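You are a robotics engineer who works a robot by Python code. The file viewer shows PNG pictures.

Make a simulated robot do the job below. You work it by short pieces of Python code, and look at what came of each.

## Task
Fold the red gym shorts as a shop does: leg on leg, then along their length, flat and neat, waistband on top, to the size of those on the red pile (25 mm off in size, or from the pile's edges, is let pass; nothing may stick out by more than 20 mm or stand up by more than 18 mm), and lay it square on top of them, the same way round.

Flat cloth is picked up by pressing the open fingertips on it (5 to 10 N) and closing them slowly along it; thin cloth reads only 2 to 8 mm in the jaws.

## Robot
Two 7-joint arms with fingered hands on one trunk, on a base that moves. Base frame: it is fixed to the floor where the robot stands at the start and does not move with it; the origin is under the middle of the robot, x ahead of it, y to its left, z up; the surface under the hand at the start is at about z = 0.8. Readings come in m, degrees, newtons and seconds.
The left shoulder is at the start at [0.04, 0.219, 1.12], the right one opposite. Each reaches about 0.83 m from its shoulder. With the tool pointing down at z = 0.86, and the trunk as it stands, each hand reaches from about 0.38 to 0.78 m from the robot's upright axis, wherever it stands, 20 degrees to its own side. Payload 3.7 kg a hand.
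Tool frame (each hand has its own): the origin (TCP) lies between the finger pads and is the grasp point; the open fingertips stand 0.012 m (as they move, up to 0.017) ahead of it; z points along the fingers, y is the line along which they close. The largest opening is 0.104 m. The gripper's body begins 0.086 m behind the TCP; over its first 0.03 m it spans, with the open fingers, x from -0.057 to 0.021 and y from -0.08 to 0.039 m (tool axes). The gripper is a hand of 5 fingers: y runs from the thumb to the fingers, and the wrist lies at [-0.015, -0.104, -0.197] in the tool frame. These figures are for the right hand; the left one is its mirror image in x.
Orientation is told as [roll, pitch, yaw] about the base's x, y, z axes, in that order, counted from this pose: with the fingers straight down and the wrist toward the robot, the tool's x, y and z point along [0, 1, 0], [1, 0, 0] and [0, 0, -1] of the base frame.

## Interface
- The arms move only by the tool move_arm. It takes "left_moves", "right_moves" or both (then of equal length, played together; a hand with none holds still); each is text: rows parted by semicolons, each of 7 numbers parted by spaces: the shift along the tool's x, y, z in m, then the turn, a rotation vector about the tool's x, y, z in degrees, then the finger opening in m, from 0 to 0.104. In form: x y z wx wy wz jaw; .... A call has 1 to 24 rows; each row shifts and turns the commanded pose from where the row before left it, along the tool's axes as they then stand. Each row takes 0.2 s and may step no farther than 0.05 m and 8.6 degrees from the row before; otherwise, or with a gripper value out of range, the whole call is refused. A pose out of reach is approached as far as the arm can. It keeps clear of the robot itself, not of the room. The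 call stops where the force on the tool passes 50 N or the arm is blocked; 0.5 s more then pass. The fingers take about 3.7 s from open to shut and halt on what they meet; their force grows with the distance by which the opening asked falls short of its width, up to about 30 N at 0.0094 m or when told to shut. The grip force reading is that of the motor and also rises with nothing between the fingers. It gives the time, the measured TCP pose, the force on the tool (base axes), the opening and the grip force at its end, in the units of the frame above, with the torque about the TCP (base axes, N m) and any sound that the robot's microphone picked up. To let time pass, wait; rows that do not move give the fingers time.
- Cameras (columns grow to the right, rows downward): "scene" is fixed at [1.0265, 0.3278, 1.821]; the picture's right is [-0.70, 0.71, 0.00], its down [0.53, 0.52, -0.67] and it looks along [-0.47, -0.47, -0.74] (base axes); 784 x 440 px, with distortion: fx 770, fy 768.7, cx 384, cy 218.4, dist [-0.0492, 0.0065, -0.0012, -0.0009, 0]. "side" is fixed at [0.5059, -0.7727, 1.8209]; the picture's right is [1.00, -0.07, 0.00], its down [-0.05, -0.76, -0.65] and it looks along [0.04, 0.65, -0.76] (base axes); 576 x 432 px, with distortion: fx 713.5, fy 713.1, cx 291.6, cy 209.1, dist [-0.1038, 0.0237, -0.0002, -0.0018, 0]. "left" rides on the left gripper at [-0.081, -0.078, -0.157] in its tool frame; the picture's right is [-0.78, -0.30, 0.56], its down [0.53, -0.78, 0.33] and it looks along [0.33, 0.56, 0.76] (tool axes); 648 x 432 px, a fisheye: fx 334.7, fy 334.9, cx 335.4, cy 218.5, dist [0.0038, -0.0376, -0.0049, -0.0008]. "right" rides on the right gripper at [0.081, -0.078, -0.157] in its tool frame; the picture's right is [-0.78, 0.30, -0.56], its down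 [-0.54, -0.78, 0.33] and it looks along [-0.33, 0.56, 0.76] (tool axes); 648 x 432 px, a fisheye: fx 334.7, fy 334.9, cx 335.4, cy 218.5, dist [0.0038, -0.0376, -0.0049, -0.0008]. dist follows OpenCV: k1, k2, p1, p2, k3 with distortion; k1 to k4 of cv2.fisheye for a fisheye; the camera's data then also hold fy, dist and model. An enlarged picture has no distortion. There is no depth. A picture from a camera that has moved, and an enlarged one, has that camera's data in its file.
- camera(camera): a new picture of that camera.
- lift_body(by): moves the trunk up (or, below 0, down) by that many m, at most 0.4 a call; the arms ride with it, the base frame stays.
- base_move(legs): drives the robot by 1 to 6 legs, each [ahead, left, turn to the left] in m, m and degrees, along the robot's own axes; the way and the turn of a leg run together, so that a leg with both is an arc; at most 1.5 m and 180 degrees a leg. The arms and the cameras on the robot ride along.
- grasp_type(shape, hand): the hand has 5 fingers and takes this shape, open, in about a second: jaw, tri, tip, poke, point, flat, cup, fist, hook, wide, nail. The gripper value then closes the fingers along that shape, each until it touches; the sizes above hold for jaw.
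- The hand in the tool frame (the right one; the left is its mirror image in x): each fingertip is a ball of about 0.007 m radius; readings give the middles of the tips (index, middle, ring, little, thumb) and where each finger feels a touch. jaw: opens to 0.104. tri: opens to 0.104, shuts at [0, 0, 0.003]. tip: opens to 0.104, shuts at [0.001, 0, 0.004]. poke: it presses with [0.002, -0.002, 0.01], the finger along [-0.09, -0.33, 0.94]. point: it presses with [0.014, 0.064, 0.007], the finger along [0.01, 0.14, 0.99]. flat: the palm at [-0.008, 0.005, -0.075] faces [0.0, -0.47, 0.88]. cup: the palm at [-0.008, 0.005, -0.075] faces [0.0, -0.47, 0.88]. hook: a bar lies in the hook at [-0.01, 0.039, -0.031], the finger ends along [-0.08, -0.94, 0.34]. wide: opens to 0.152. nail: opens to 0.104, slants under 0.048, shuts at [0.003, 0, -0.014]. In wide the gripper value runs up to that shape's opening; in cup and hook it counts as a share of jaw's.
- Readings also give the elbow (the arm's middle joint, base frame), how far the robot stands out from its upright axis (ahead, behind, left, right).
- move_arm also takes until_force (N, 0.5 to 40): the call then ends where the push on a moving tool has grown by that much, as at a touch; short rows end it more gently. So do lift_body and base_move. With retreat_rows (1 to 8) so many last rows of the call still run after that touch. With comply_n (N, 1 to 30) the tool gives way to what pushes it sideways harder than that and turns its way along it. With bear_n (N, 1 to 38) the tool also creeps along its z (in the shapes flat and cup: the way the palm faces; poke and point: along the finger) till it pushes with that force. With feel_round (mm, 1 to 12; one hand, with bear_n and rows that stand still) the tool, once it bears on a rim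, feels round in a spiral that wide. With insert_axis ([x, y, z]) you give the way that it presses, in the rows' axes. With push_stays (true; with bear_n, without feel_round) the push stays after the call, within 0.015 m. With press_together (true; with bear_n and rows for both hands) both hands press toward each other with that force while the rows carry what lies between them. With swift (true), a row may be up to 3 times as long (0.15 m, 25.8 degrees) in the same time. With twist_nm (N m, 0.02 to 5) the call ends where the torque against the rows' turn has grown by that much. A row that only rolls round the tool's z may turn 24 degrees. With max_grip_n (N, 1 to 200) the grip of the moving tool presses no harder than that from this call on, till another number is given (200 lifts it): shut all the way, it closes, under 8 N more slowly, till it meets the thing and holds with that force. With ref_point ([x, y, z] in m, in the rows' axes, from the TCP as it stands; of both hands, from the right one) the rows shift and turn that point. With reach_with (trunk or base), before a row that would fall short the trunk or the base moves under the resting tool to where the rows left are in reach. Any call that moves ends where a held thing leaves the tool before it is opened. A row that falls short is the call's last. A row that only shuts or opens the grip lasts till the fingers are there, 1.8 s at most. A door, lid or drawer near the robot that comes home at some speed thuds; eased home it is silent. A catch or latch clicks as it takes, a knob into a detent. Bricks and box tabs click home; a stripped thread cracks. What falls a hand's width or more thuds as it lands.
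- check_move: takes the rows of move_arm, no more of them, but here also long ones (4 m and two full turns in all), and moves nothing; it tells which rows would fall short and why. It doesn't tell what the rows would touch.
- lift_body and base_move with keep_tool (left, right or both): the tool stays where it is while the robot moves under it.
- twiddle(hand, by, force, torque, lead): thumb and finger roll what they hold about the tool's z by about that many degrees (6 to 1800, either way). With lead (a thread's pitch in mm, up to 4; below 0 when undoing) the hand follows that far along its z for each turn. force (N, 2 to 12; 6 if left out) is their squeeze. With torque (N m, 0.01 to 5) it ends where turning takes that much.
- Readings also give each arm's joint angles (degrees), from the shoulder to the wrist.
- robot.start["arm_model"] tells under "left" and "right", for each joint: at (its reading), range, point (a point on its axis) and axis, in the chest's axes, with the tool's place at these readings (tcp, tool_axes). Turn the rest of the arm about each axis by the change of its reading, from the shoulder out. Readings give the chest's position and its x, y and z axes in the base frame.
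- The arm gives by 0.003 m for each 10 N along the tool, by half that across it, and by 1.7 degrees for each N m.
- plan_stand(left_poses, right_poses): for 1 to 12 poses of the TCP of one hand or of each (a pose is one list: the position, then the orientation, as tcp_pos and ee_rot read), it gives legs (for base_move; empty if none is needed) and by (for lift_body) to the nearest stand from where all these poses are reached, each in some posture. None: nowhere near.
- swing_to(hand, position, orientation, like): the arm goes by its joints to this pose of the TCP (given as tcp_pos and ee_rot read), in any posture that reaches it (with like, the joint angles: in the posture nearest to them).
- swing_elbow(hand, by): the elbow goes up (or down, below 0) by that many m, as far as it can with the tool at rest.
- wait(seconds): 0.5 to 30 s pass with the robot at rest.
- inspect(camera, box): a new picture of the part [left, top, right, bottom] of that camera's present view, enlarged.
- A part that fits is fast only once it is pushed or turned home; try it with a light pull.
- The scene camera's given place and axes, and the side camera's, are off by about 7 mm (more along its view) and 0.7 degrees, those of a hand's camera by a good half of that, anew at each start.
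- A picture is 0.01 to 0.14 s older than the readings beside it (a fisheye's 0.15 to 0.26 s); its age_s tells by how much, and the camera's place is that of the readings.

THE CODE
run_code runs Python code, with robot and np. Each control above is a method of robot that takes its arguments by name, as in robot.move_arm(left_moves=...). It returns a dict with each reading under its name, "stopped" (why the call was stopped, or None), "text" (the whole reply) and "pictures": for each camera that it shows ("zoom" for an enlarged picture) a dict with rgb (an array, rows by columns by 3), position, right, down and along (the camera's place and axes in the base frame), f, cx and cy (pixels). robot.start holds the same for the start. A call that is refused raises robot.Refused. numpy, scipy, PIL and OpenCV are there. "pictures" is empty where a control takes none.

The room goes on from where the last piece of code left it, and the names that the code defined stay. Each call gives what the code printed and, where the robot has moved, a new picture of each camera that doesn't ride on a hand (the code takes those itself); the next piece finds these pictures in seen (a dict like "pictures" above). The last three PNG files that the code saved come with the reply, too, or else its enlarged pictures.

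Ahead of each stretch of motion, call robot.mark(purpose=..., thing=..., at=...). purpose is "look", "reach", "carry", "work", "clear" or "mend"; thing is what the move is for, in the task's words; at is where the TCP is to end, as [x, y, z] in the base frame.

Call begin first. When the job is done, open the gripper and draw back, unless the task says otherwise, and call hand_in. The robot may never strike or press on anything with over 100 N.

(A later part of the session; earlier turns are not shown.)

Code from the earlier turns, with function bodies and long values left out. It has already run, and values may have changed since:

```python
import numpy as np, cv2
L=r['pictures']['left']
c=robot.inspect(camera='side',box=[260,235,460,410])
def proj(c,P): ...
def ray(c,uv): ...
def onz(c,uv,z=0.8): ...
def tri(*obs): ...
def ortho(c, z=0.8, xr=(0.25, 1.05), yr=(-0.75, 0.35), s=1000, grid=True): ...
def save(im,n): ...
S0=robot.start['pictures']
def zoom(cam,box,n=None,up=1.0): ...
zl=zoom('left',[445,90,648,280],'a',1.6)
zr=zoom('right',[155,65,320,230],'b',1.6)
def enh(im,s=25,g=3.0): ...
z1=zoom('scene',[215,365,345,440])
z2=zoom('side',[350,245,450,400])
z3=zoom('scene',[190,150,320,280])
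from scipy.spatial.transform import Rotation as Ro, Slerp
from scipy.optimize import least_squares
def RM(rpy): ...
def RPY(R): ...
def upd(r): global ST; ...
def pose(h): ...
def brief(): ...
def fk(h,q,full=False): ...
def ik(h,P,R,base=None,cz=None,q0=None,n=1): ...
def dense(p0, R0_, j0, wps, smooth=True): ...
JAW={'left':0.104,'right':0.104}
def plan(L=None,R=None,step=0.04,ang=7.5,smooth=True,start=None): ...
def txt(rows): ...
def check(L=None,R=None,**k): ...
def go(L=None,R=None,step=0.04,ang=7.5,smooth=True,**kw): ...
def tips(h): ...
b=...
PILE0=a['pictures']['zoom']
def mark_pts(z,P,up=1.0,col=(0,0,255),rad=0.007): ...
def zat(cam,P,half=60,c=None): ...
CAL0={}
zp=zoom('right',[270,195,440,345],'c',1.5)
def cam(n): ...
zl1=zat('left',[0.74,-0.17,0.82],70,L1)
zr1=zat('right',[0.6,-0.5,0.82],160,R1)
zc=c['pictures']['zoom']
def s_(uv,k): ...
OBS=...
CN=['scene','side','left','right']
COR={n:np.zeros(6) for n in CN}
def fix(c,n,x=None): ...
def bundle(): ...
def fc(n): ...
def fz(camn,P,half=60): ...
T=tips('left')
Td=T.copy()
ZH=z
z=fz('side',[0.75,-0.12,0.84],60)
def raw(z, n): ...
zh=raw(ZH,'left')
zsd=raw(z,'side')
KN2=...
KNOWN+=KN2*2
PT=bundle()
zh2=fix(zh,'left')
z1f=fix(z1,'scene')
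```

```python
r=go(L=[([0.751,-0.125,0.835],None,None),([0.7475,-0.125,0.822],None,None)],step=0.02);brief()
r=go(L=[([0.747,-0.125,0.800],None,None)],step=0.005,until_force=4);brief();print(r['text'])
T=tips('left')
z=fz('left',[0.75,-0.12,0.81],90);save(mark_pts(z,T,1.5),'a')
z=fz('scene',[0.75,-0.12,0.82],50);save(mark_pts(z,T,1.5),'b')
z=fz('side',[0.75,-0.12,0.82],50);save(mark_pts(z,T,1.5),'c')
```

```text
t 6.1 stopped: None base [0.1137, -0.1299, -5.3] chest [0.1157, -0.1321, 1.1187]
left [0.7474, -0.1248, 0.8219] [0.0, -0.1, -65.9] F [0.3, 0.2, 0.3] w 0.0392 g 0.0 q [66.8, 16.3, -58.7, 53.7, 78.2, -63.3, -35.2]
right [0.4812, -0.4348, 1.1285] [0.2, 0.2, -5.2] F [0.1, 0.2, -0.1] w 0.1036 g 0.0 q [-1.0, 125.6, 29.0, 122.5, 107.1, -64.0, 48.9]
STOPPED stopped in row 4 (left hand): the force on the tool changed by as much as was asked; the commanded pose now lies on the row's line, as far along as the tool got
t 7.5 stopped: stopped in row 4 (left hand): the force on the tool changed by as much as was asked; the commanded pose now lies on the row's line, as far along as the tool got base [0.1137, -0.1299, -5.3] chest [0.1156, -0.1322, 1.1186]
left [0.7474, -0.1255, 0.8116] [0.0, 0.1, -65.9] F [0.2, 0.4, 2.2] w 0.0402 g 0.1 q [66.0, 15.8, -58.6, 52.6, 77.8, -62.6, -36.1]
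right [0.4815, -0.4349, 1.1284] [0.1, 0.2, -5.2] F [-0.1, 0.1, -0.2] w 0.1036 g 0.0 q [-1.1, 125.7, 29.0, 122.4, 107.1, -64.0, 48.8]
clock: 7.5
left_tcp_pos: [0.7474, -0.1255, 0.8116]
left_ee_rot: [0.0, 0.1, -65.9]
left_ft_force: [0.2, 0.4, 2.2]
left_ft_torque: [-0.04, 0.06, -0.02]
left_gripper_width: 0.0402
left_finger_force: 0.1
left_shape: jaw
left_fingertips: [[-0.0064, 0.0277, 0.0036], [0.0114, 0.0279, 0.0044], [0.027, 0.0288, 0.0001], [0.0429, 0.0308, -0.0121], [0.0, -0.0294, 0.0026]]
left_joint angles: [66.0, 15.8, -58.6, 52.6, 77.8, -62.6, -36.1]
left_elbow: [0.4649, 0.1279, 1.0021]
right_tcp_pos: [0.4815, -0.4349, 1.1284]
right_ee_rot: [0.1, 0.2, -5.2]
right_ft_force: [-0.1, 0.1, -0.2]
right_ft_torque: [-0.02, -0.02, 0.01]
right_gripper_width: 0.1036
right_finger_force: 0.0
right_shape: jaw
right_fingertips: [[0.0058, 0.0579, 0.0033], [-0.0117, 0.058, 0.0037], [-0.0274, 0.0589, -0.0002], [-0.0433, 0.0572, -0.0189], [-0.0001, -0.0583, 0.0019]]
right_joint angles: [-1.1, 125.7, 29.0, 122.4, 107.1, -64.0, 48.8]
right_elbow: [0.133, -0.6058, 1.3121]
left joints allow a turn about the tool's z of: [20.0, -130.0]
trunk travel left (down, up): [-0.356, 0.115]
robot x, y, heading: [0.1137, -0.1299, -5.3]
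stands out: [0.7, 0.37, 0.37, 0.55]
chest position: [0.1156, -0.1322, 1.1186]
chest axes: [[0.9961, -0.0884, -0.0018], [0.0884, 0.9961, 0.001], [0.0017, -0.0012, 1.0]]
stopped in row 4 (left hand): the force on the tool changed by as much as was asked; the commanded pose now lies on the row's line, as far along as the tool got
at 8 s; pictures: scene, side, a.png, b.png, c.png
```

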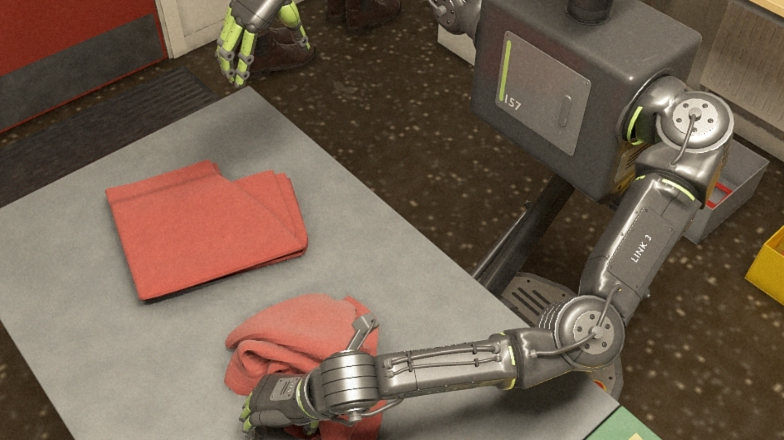

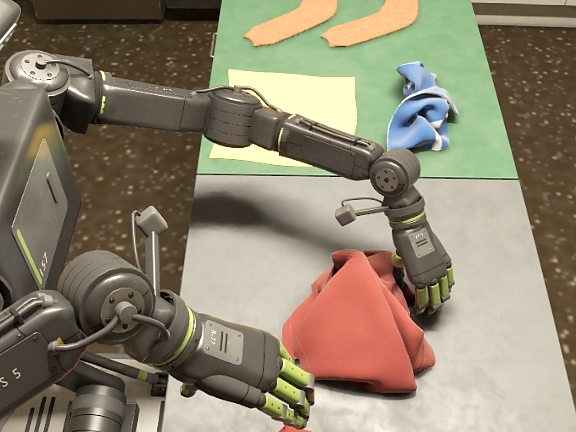

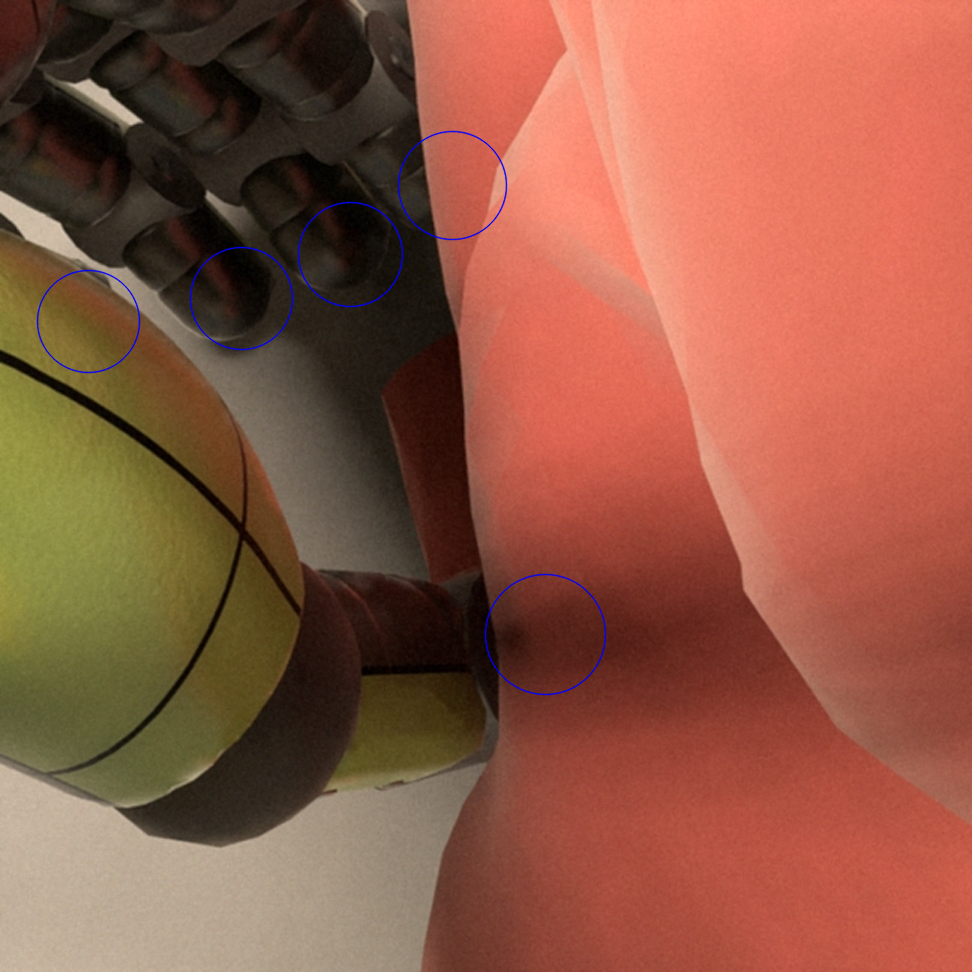

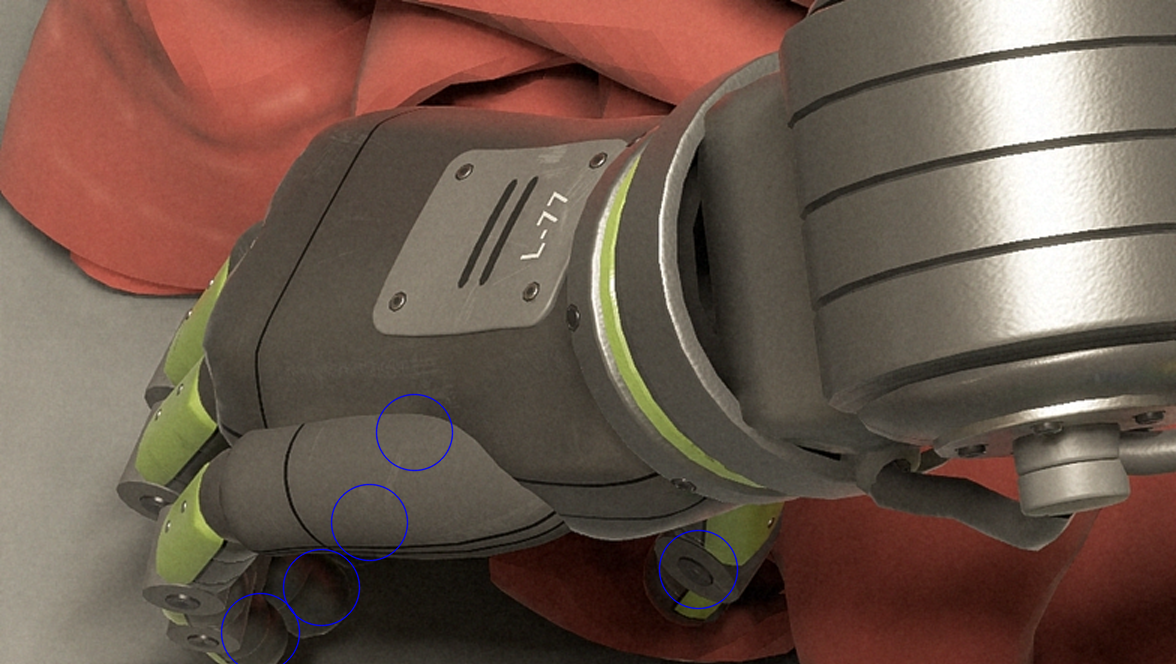

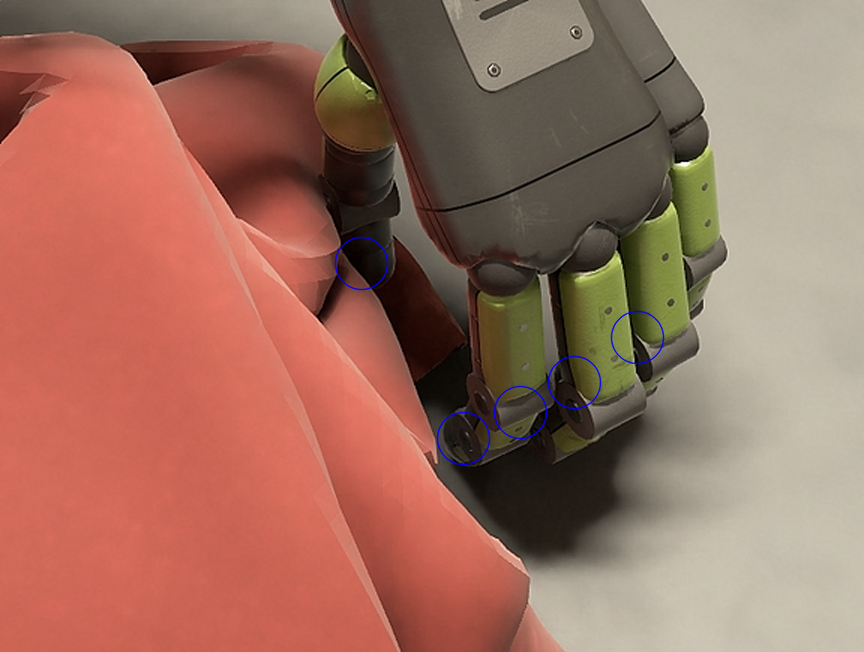

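```python
def pinch(hs,n=10,f=6):
    kw={}
    for h in hs:
        js=np.r_[JAW[h],JAW[h],np.linspace(JAW[h],0,n+1)[1:],0,0]
        kw[h+'_moves']=txt([[0,0,0,0,0,0,j] for j in js]);JAW[h]=0.0
    return upd(robot.move_arm(bear_n=f,**kw))
JAW['left']=0.040
r=pinch(['left']);brief();print([l for l in r['text'].split('\n') if not l.startswith('right')])
T=tips('left')
z=fz('left',[0.75,-0.12,0.81],70);save(mark_pts(z,T,1.5),'a')
z=fz('scene',[0.75,-0.12,0.82],50);save(mark_pts(z,T,1.5),'b')
z=fz('side',[0.75,-0.12,0.82],50);save(mark_pts(z,T,1.5),'c')
```

```text
t 12.0 stopped: None base [0.1136, -0.1299, -5.3] chest [0.1142, -0.1323, 1.1188]
left [0.7465, -0.1269, 0.8095] [-0.1, -0.4, -65.9] F [-1.7, -0.1, 6.8] w 0.0044 g 29.9 q [65.6, 15.6, -58.3, 52.2, 78.0, -62.1, -36.6]
right [0.4807, -0.4352, 1.1284] [0.2, 0.1, -5.2] F [-0.1, -0.3, 0.1] w 0.1036 g 0.1 q [-1.2, 125.7, 29.0, 122.4, 107.1, -63.9, 48.8]
['clock: 12.0', 'left_tcp_pos: [0.7465, -0.1269, 0.8095]', 'left_ee_rot: [-0.1, -0.4, -65.9]', 'left_ft_force: [-1.7, -0.1, 6.8]', 'left_mean force: [-0.33, 0.49, 5.2]', 'left_ft_torque: [-0.12, 0.03, 0.0]', 'left_gripper_width: 0.0044', 'left_finger_force: 29.9', 'left_shape: jaw', 'left_fingertips: [[-0.0053, 0.0103, 0.0038], [0.0138, 0.0105, 0.0025], [0.027, 0.006, -0.0005], [0.0433, 0.0084, -0.0125], [0.0025, 0.0038, -0.0035]]', 'left_joint angles: [65.6, 15.6, -58.3, 52.2, 78.0, -62.1, -36.6]', 'left_elbow: [0.465, 0.127, 1.0]', "left joints allow a turn about the tool's z of: [20.0, -130.0]", 'trunk travel left (down, up): [-0.356, 0.115]', 'robot x, y, heading: [0.1136, -0.1299, -5.3]', 'stands out: [0.7, 0.37, 0.37, 0.55]', 'chest position: [0.1142, -0.1323, 1.1188]', 'chest axes: [[0.9961, -0.0885, -0.0006], [0.0885, 0.9961, 0.0011], [0.0005, -0.0012, 1.0]]']
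at 12 s; pictures: scene, side, a.png, b.png, c.png
```

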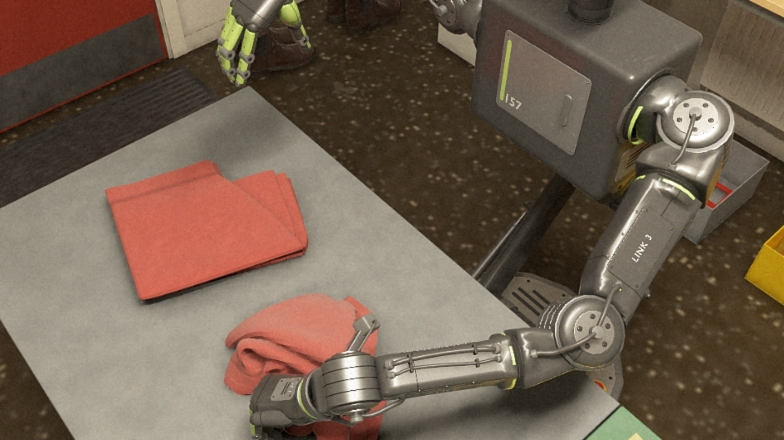

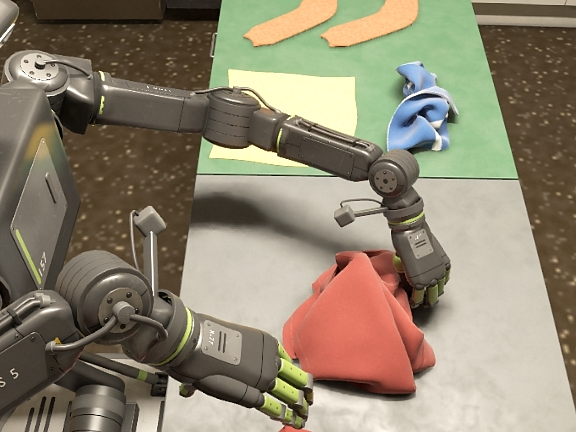

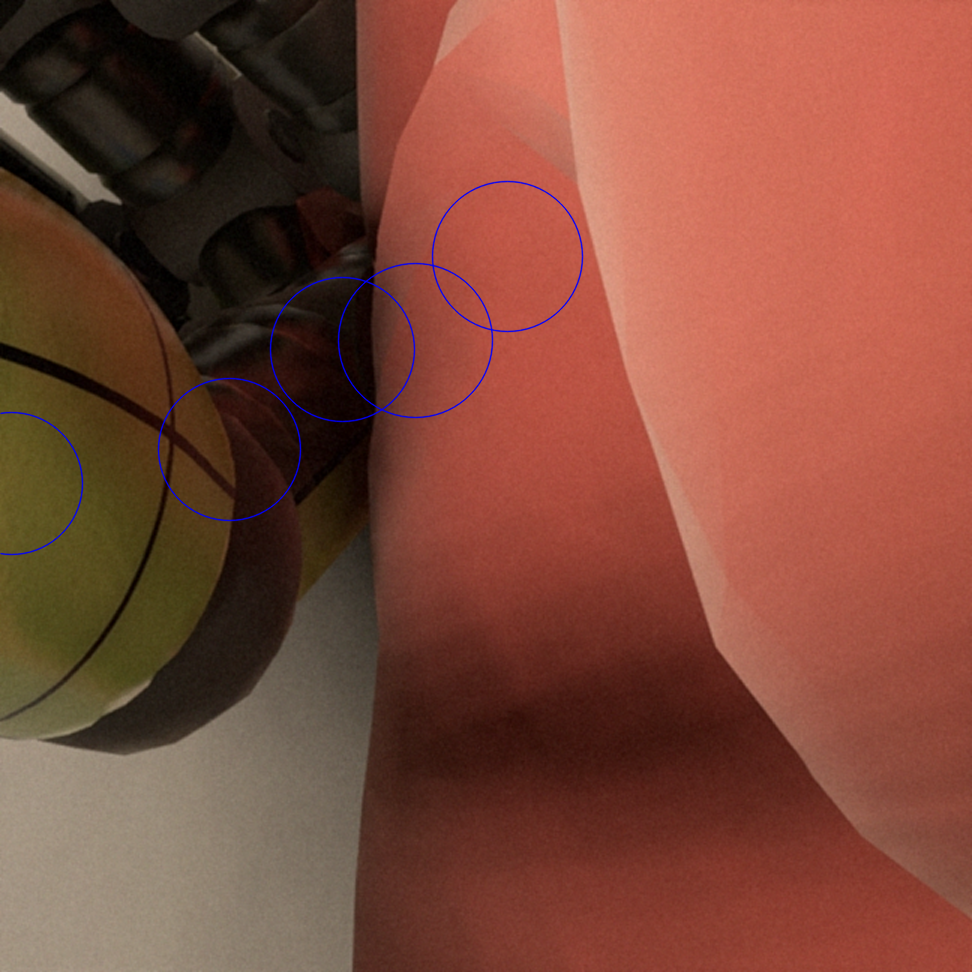

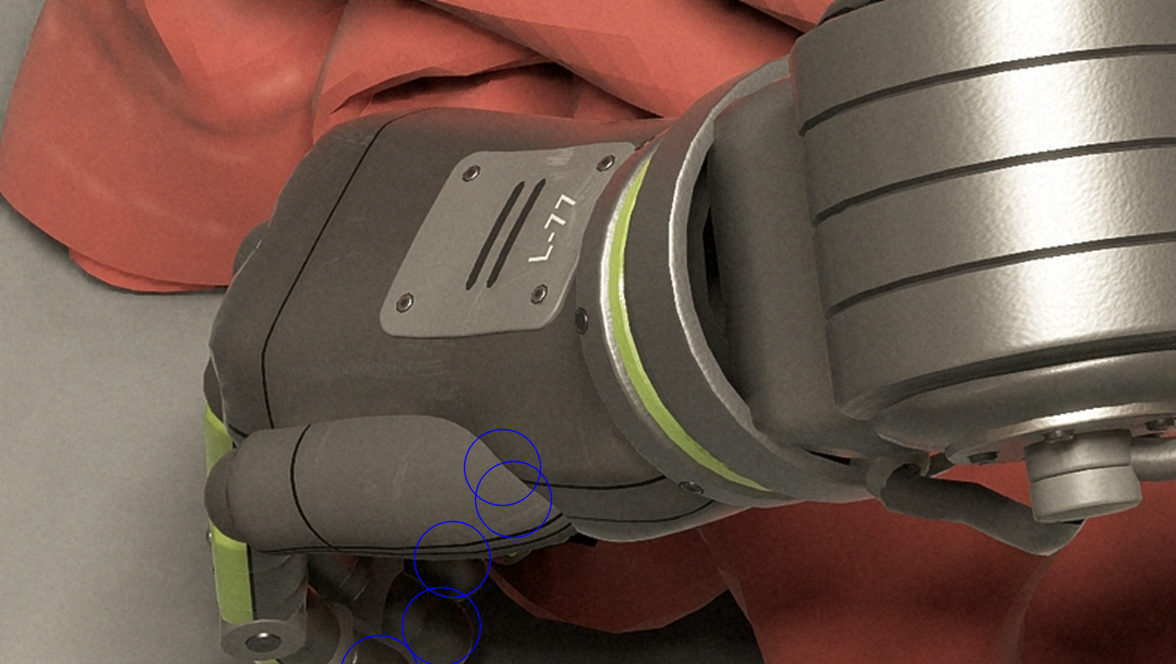

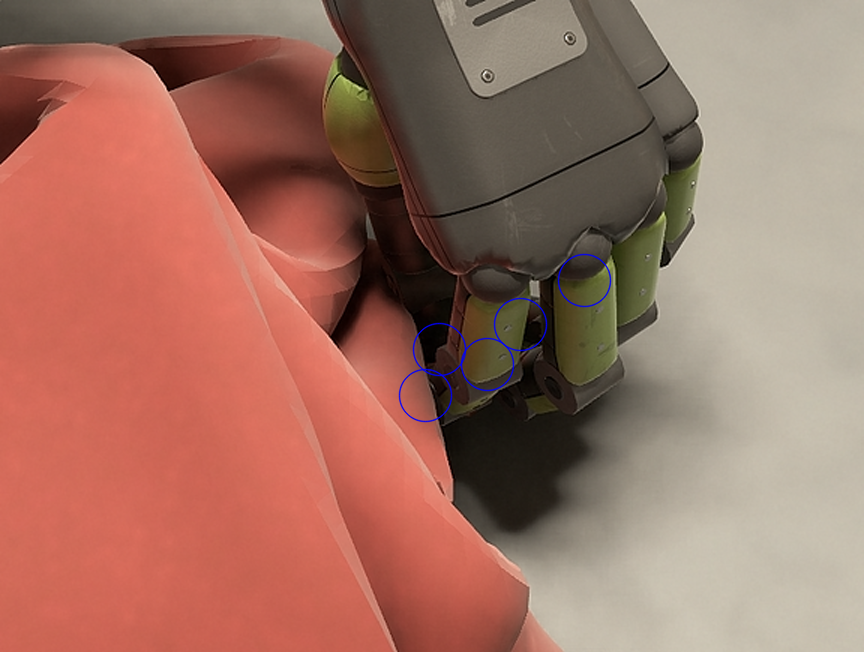

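```python
robot.mark(purpose='work',thing='red gym shorts (lift by the waistband corner to hang them out)',at=[0.66,0.0,1.45])
r=go(L=[([0.757,-0.125,0.835],None,None),([0.765,-0.115,0.90],[0,0,-60],None),([0.75,-0.09,1.02],[0,-8,-45],None)],step=0.02,ang=5);brief()
p=pose('left')[0]
z=fz('left',p,120);save(mark_pts(z,tips('left'),1.3),'a')
z=fz('scene',p-[0,0,.05],110);save(mark_pts(z,tips('left'),1.3),'b')
z=fz('side',p-[0,0,.08],110);save(mark_pts(z,tips('left'),1.5),'c')
```

```text
t 14.9 stopped: None base [0.1136, -0.1299, -5.3] chest [0.1157, -0.1317, 1.1195]
left [0.751, -0.0893, 1.016] [0.2, -7.5, -44.9] F [-0.1, 0.1, -0.5] w 0.003 g 30.0 q [78.6, 27.4, -53.9, 75.9, 70.1, -71.9, 0.7]
right [0.4815, -0.4348, 1.1283] [0.2, 0.2, -5.2] F [0.0, -0.2, 0.0] w 0.1036 g 0.1 q [-1.1, 125.5, 28.9, 122.6, 107.0, -63.9, 49.0]
at 15 s; pictures: scene, side, a.png, b.png, c.png
```

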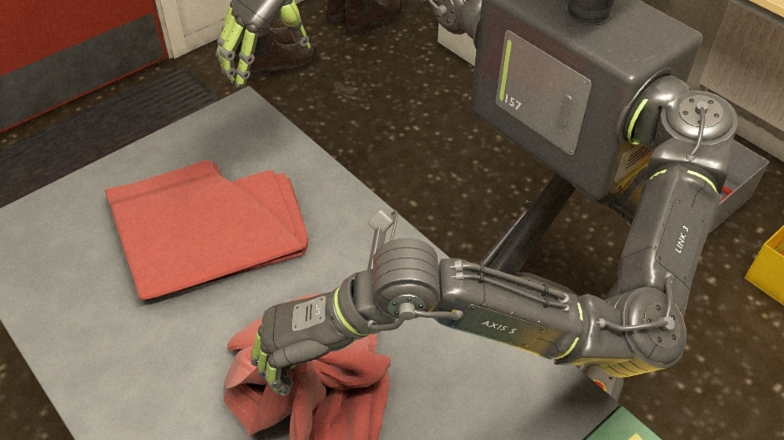

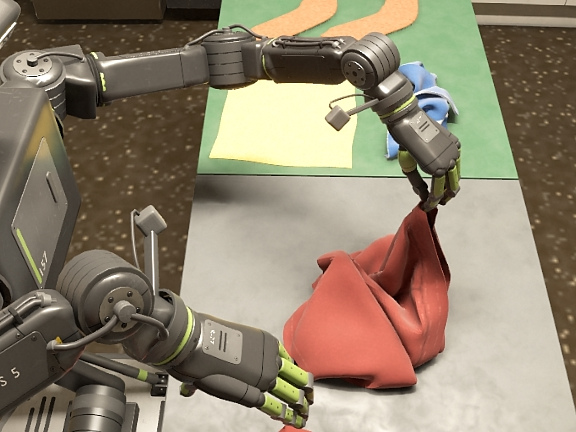

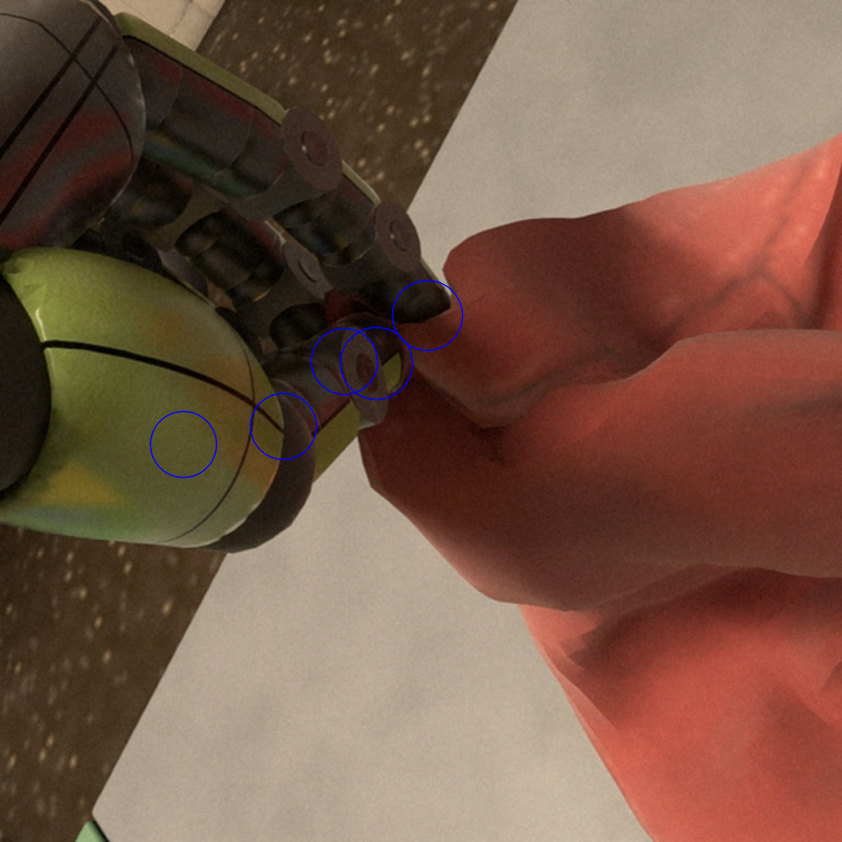

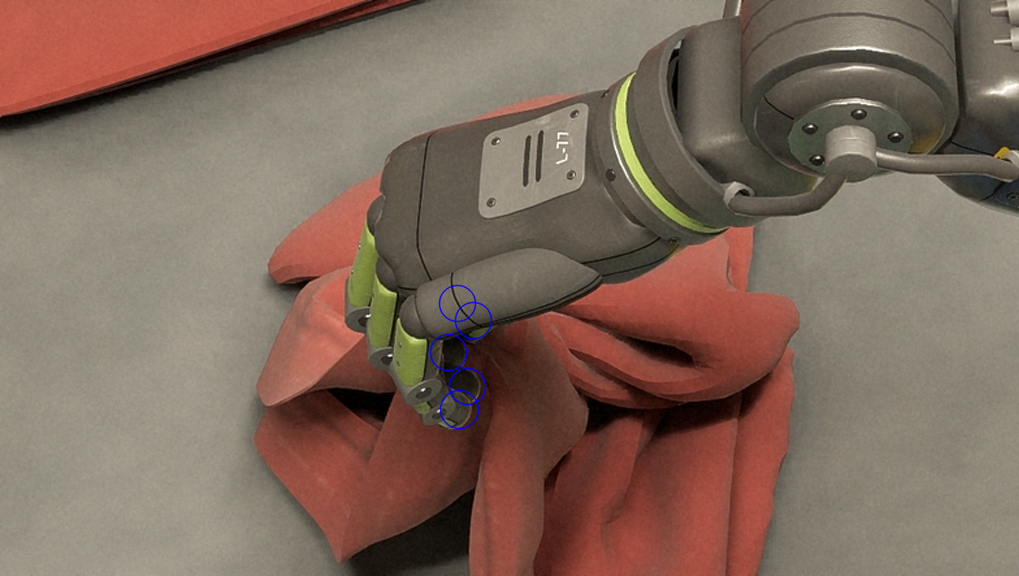

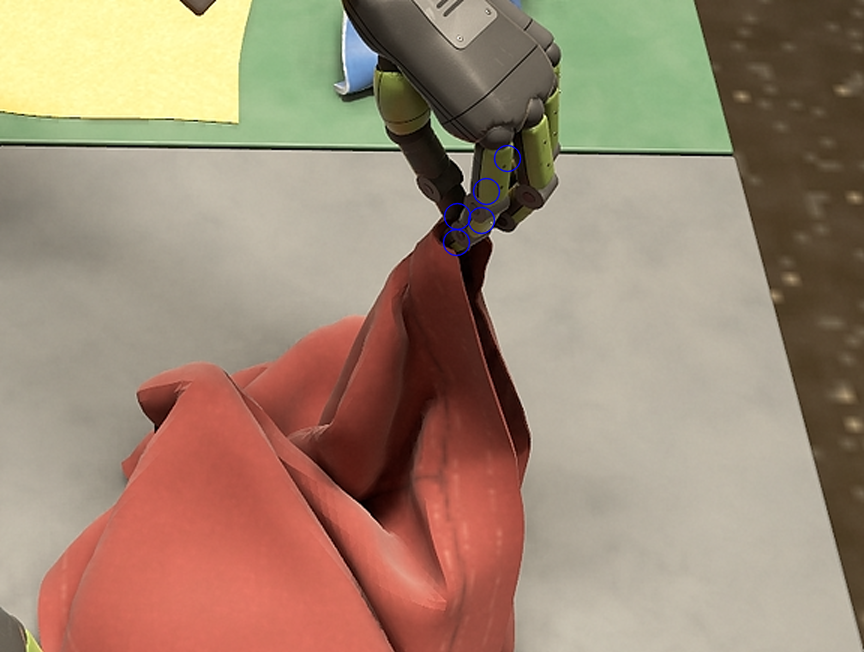

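```python
check(L=[([0.70,-0.05,1.25],[0,-35,-30],None),([0.66,-0.02,1.48],[0,-60,-25],None)])
for P,o in [([0.70,-0.05,1.25],[0,-35,-30]),([0.66,-0.02,1.48],[0,-60,-25]),([0.66,-0.02,1.48],[0,-45,-25])]: print(ik('left',P,RM(o)))
```

```text
12 rows: every row is in reach
left fingertips at the last pose, as now bent (base frame): [[0.662, -0.032, 1.486], [0.672, -0.012, 1.487], [0.672, 0.005, 1.483], [0.67, 0.023, 1.491], [0.659, -0.018, 1.484]]
(np.float64(0.0), array([ 89.,  36., -41.,  98.,  58., -75.,  26.]))
(np.float64(0.0), array([109.,  31., -35.,  87.,  50., -72.,  26.]))
(np.float64(0.0), array([119.,  26., -39.,  71.,  59., -83.,  19.]))
at 15 s; pictures: scene, side
```

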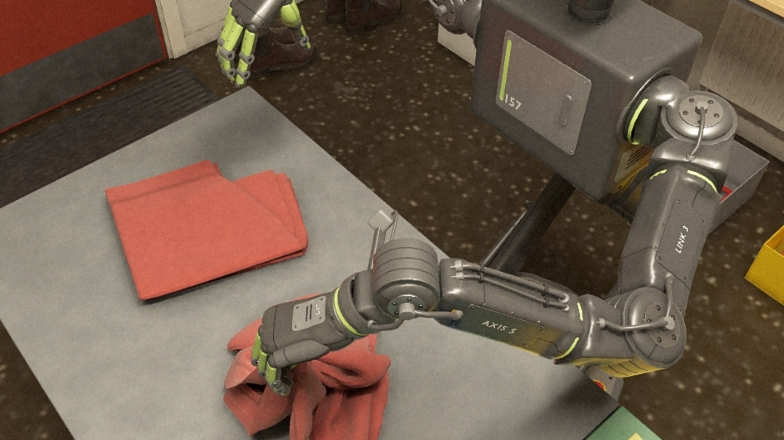

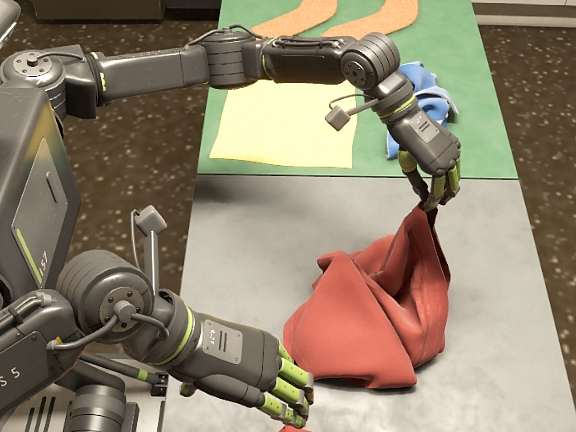

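```python
r=go(L=[([0.70,-0.06,1.25],[0,-30,-32],None),([0.67,-0.03,1.48],[0,-50,-25],None)],step=0.03,ang=5)
r=upd(robot.wait(seconds=1.0));brief()
p=pose('left')[0]
z=fz('right',p-[0,0,.35],200);save(cv2.resize(z['rgb'],None,fx=1.4,fy=1.4),'a')
z=fz('scene',p-[0,0,.33],170);save(cv2.resize(z['rgb'],None,fx=1.5,fy=1.5),'b')
z=fz('side',p-[0,0,.35],200);save(cv2.resize(z['rgb'],None,fx=1.8,fy=1.8),'c')
```

```text
t 20.6 stopped: None base [0.1137, -0.1299, -5.3] chest [0.1151, -0.1317, 1.1187]
left [0.667, -0.0281, 1.4804] [0.0, -50.2, -25.3] F [-0.5, -0.5, -2.3] w 0.0028 g 29.9 q [116.5, 27.7, -39.4, 75.5, 57.5, -77.4, 21.7]
right [0.4814, -0.4345, 1.1284] [0.1, 0.2, -5.2] F [0.1, 0.1, 0.2] w 0.1036 g 0.0 q [-1.2, 125.6, 29.0, 122.4, 107.1, -63.9, 48.9]
at 22 s; pictures: scene, side, a.png, b.png, c.png
```

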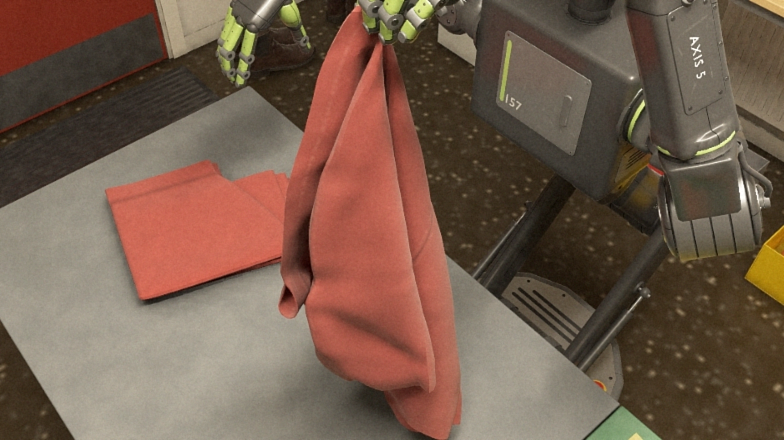

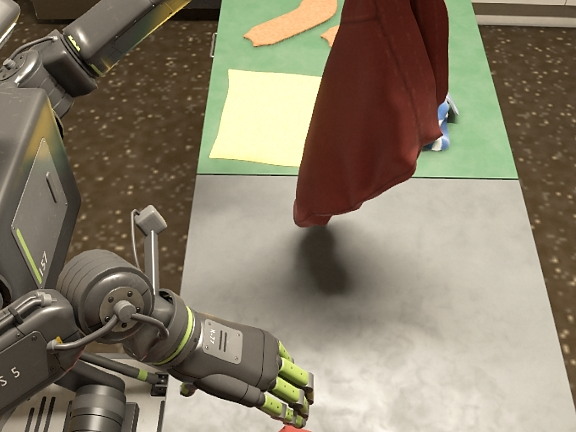

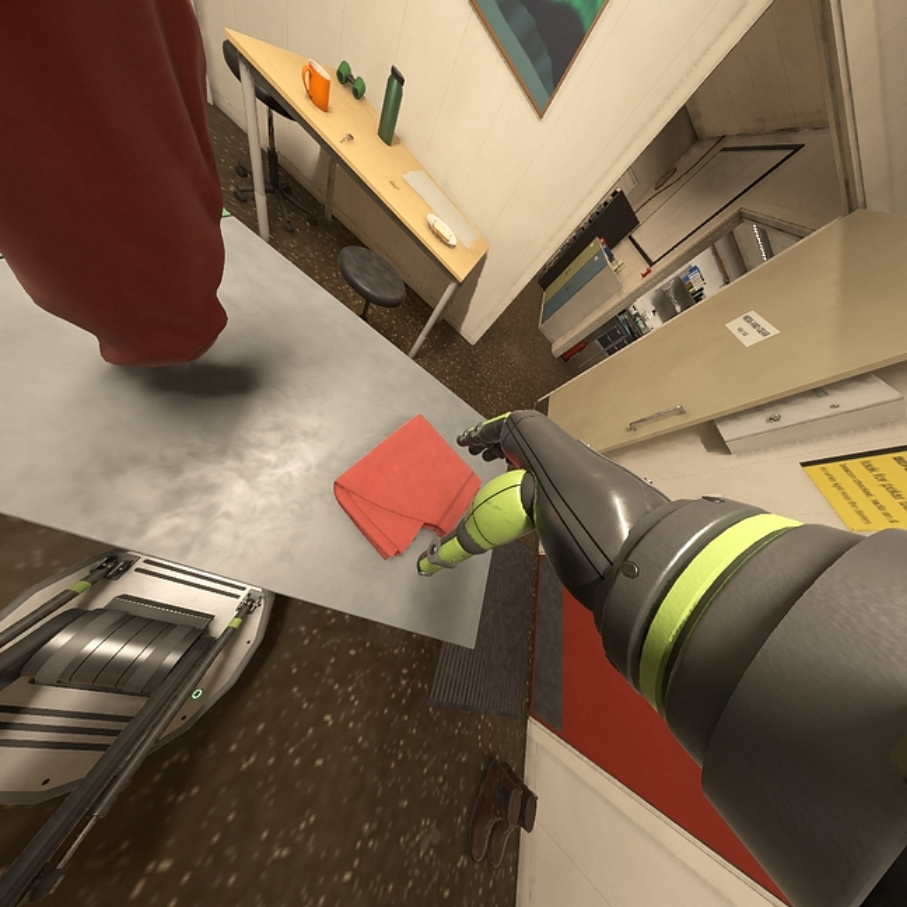

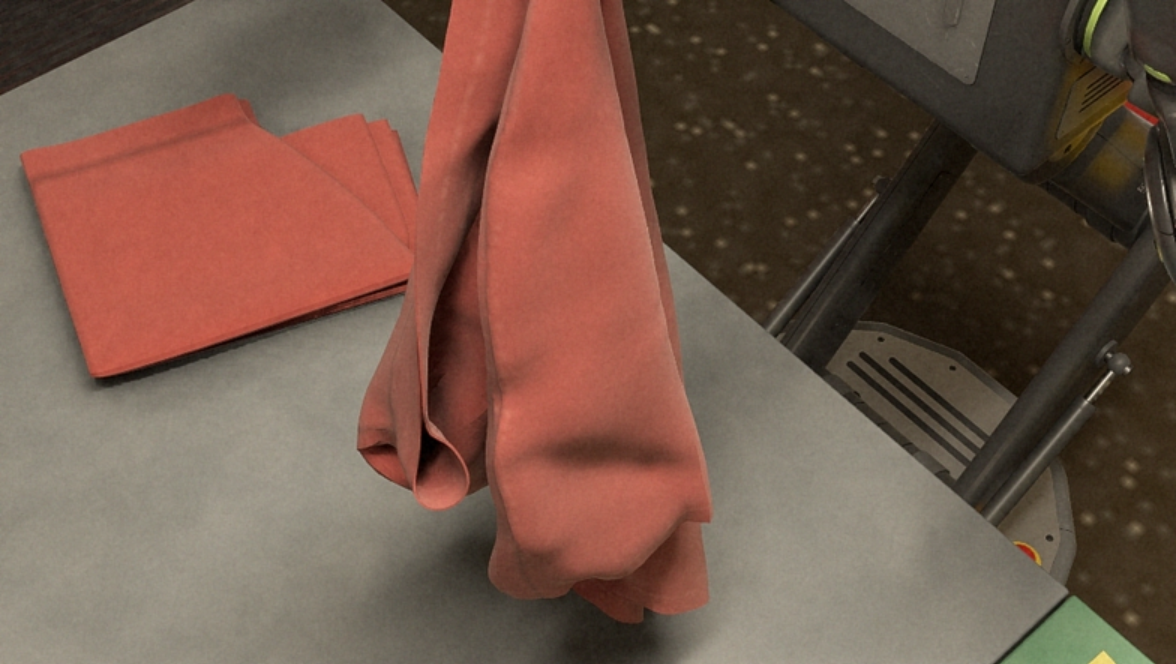

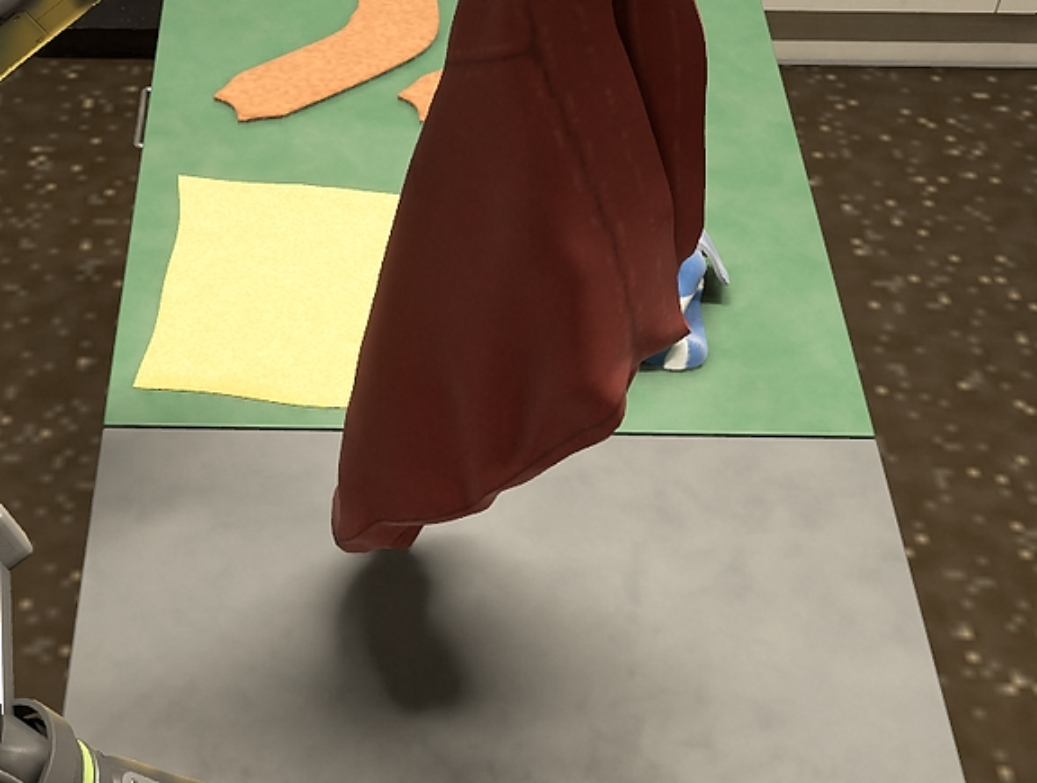

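```python
def gam(im,g=0.6): return (255*(im/255.)**g).astype(np.uint8)
za=fix(zoom('scene',[235,235,365,335]),'scene');save(enh(cv2.resize(za['rgb'],None,fx=1.5,fy=1.5),g=1.5),'a')
zb=fix(zoom('side',[350,70,480,200]),'side');save(enh(gam(cv2.resize(zb['rgb'],None,fx=2,fy=2)),g=1.5),'b')
Lc=fc('left');save(gam(cv2.resize(Lc['rgb'],None,fx=1.8,fy=1.8),0.75),'c')
```

```text
at 26 s; pictures: a.png, b.png, c.png
```

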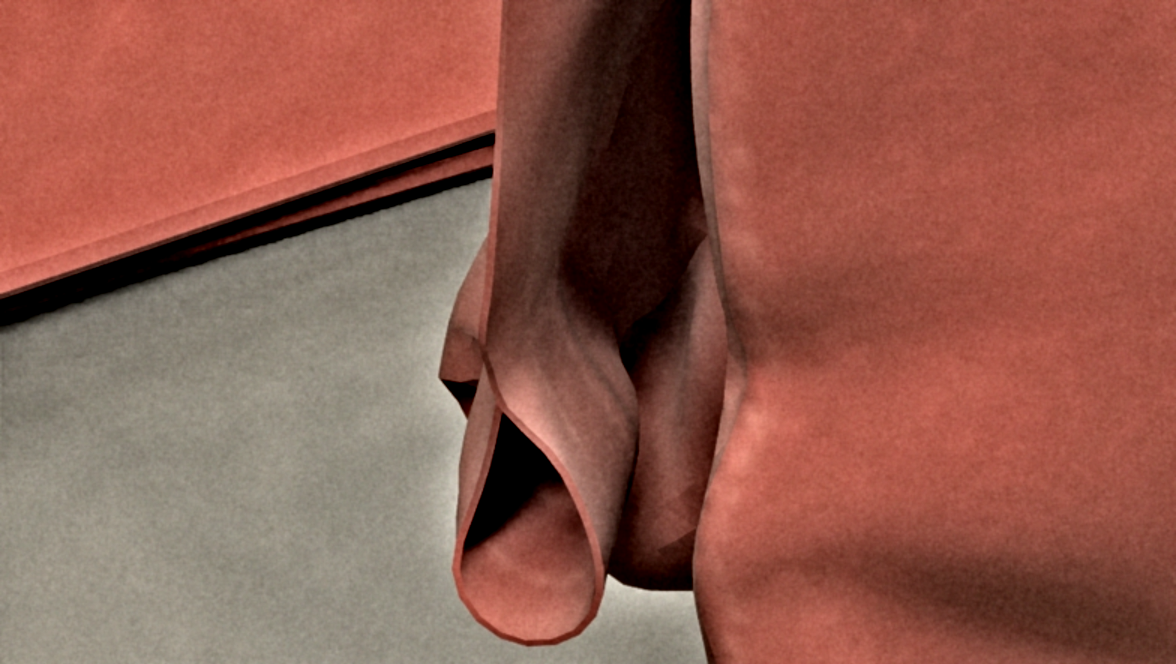

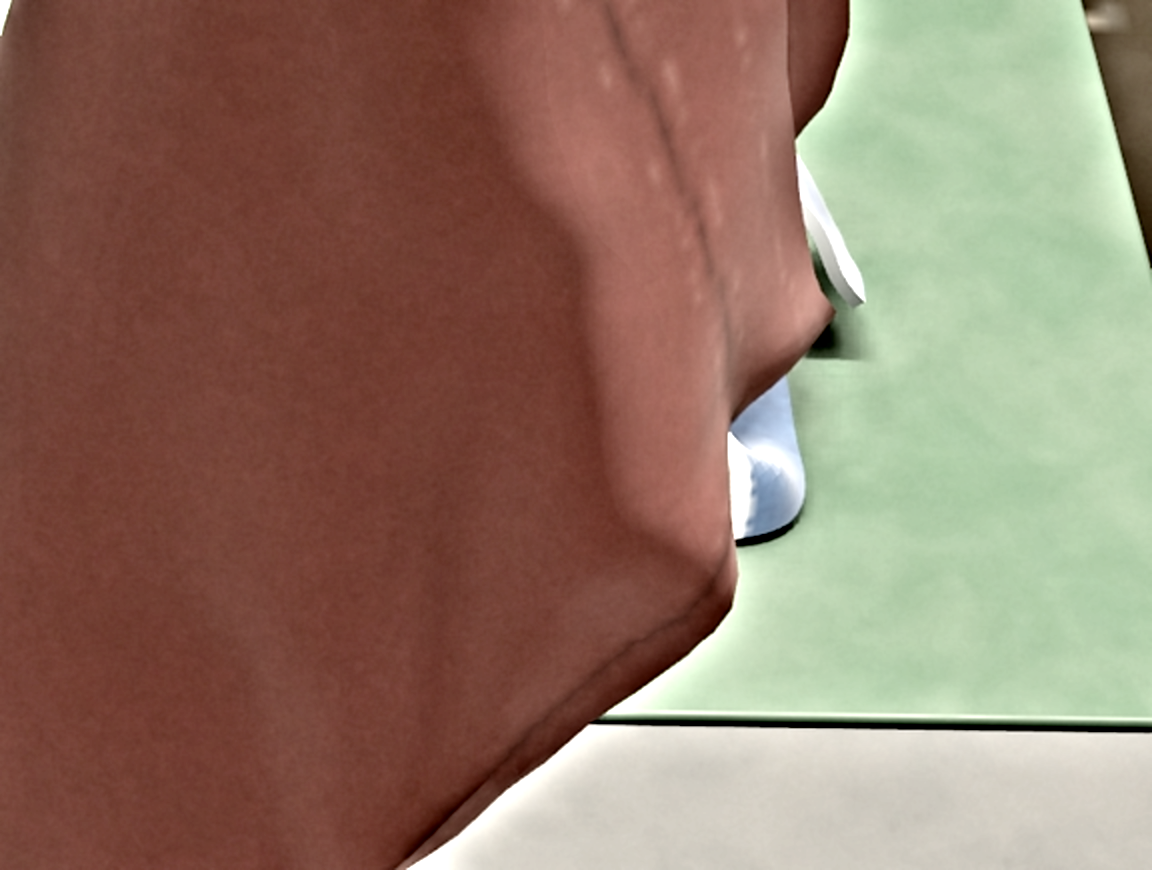

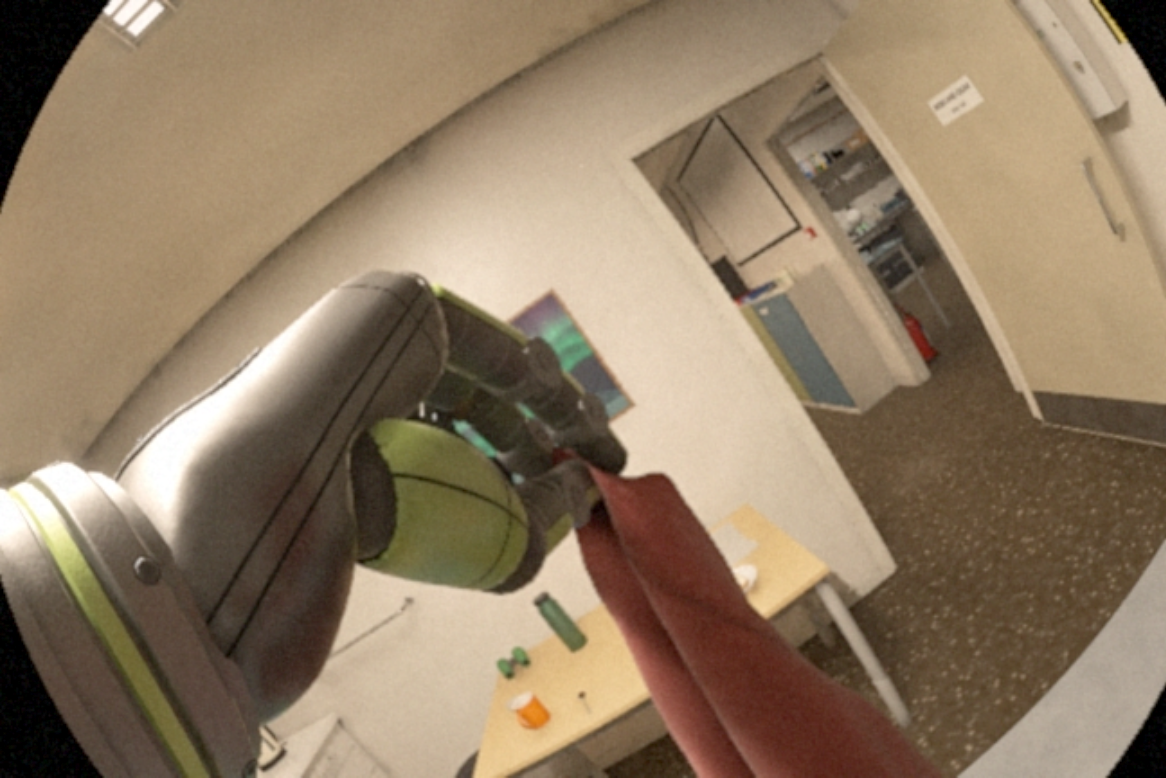

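```python
za=fix(zoom('scene',[235,235,365,335]),'scene');zb=fix(zoom('side',[350,70,480,200]),'side')
zc_=fix(zoom('side',[290,0,480,230]),'side');zd=fix(zoom('scene',[270,0,470,330]),'scene')
save(enh(gam(cv2.resize(zc_['rgb'],None,fx=2.2,fy=2.2)),g=2),'a');save(enh(cv2.resize(zd['rgb'],None,fx=2,fy=2),g=2),'b')
for uv in[(535,643),(462,590),(455,560),(600,590),(500,410)]:
    print(uv,tri((za,s_(uv,1.5)),(zb,s_((833,315),2))))
print('hip',tri((za,s_((441,378),1.5)),(zb,s_((737,575),2))))
save(cv2.resize(za['rgb'],None,fx=1.5,fy=1.5),'c')
```

```text
(535, 643) (array([ 0.7783, -0.0509,  1.1501]), array([0.0048, 0.0048]))
(462, 590) (array([ 0.7789, -0.0607,  1.1572]), array([0.0007, 0.0007]))
(455, 560) (array([ 0.7774, -0.064 ,  1.1603]), array([0.001, 0.001]))
(600, 590) (array([ 0.7718, -0.0514,  1.1537]), array([0.0108, 0.0108]))
(500, 410) (array([ 0.766 , -0.0749,  1.174 ]), array([0.0078, 0.0078]))
hip (array([ 0.7489, -0.1098,  1.1344]), array([0.0043, 0.0043]))
at 28 s; pictures: a.png, b.png, c.png
```

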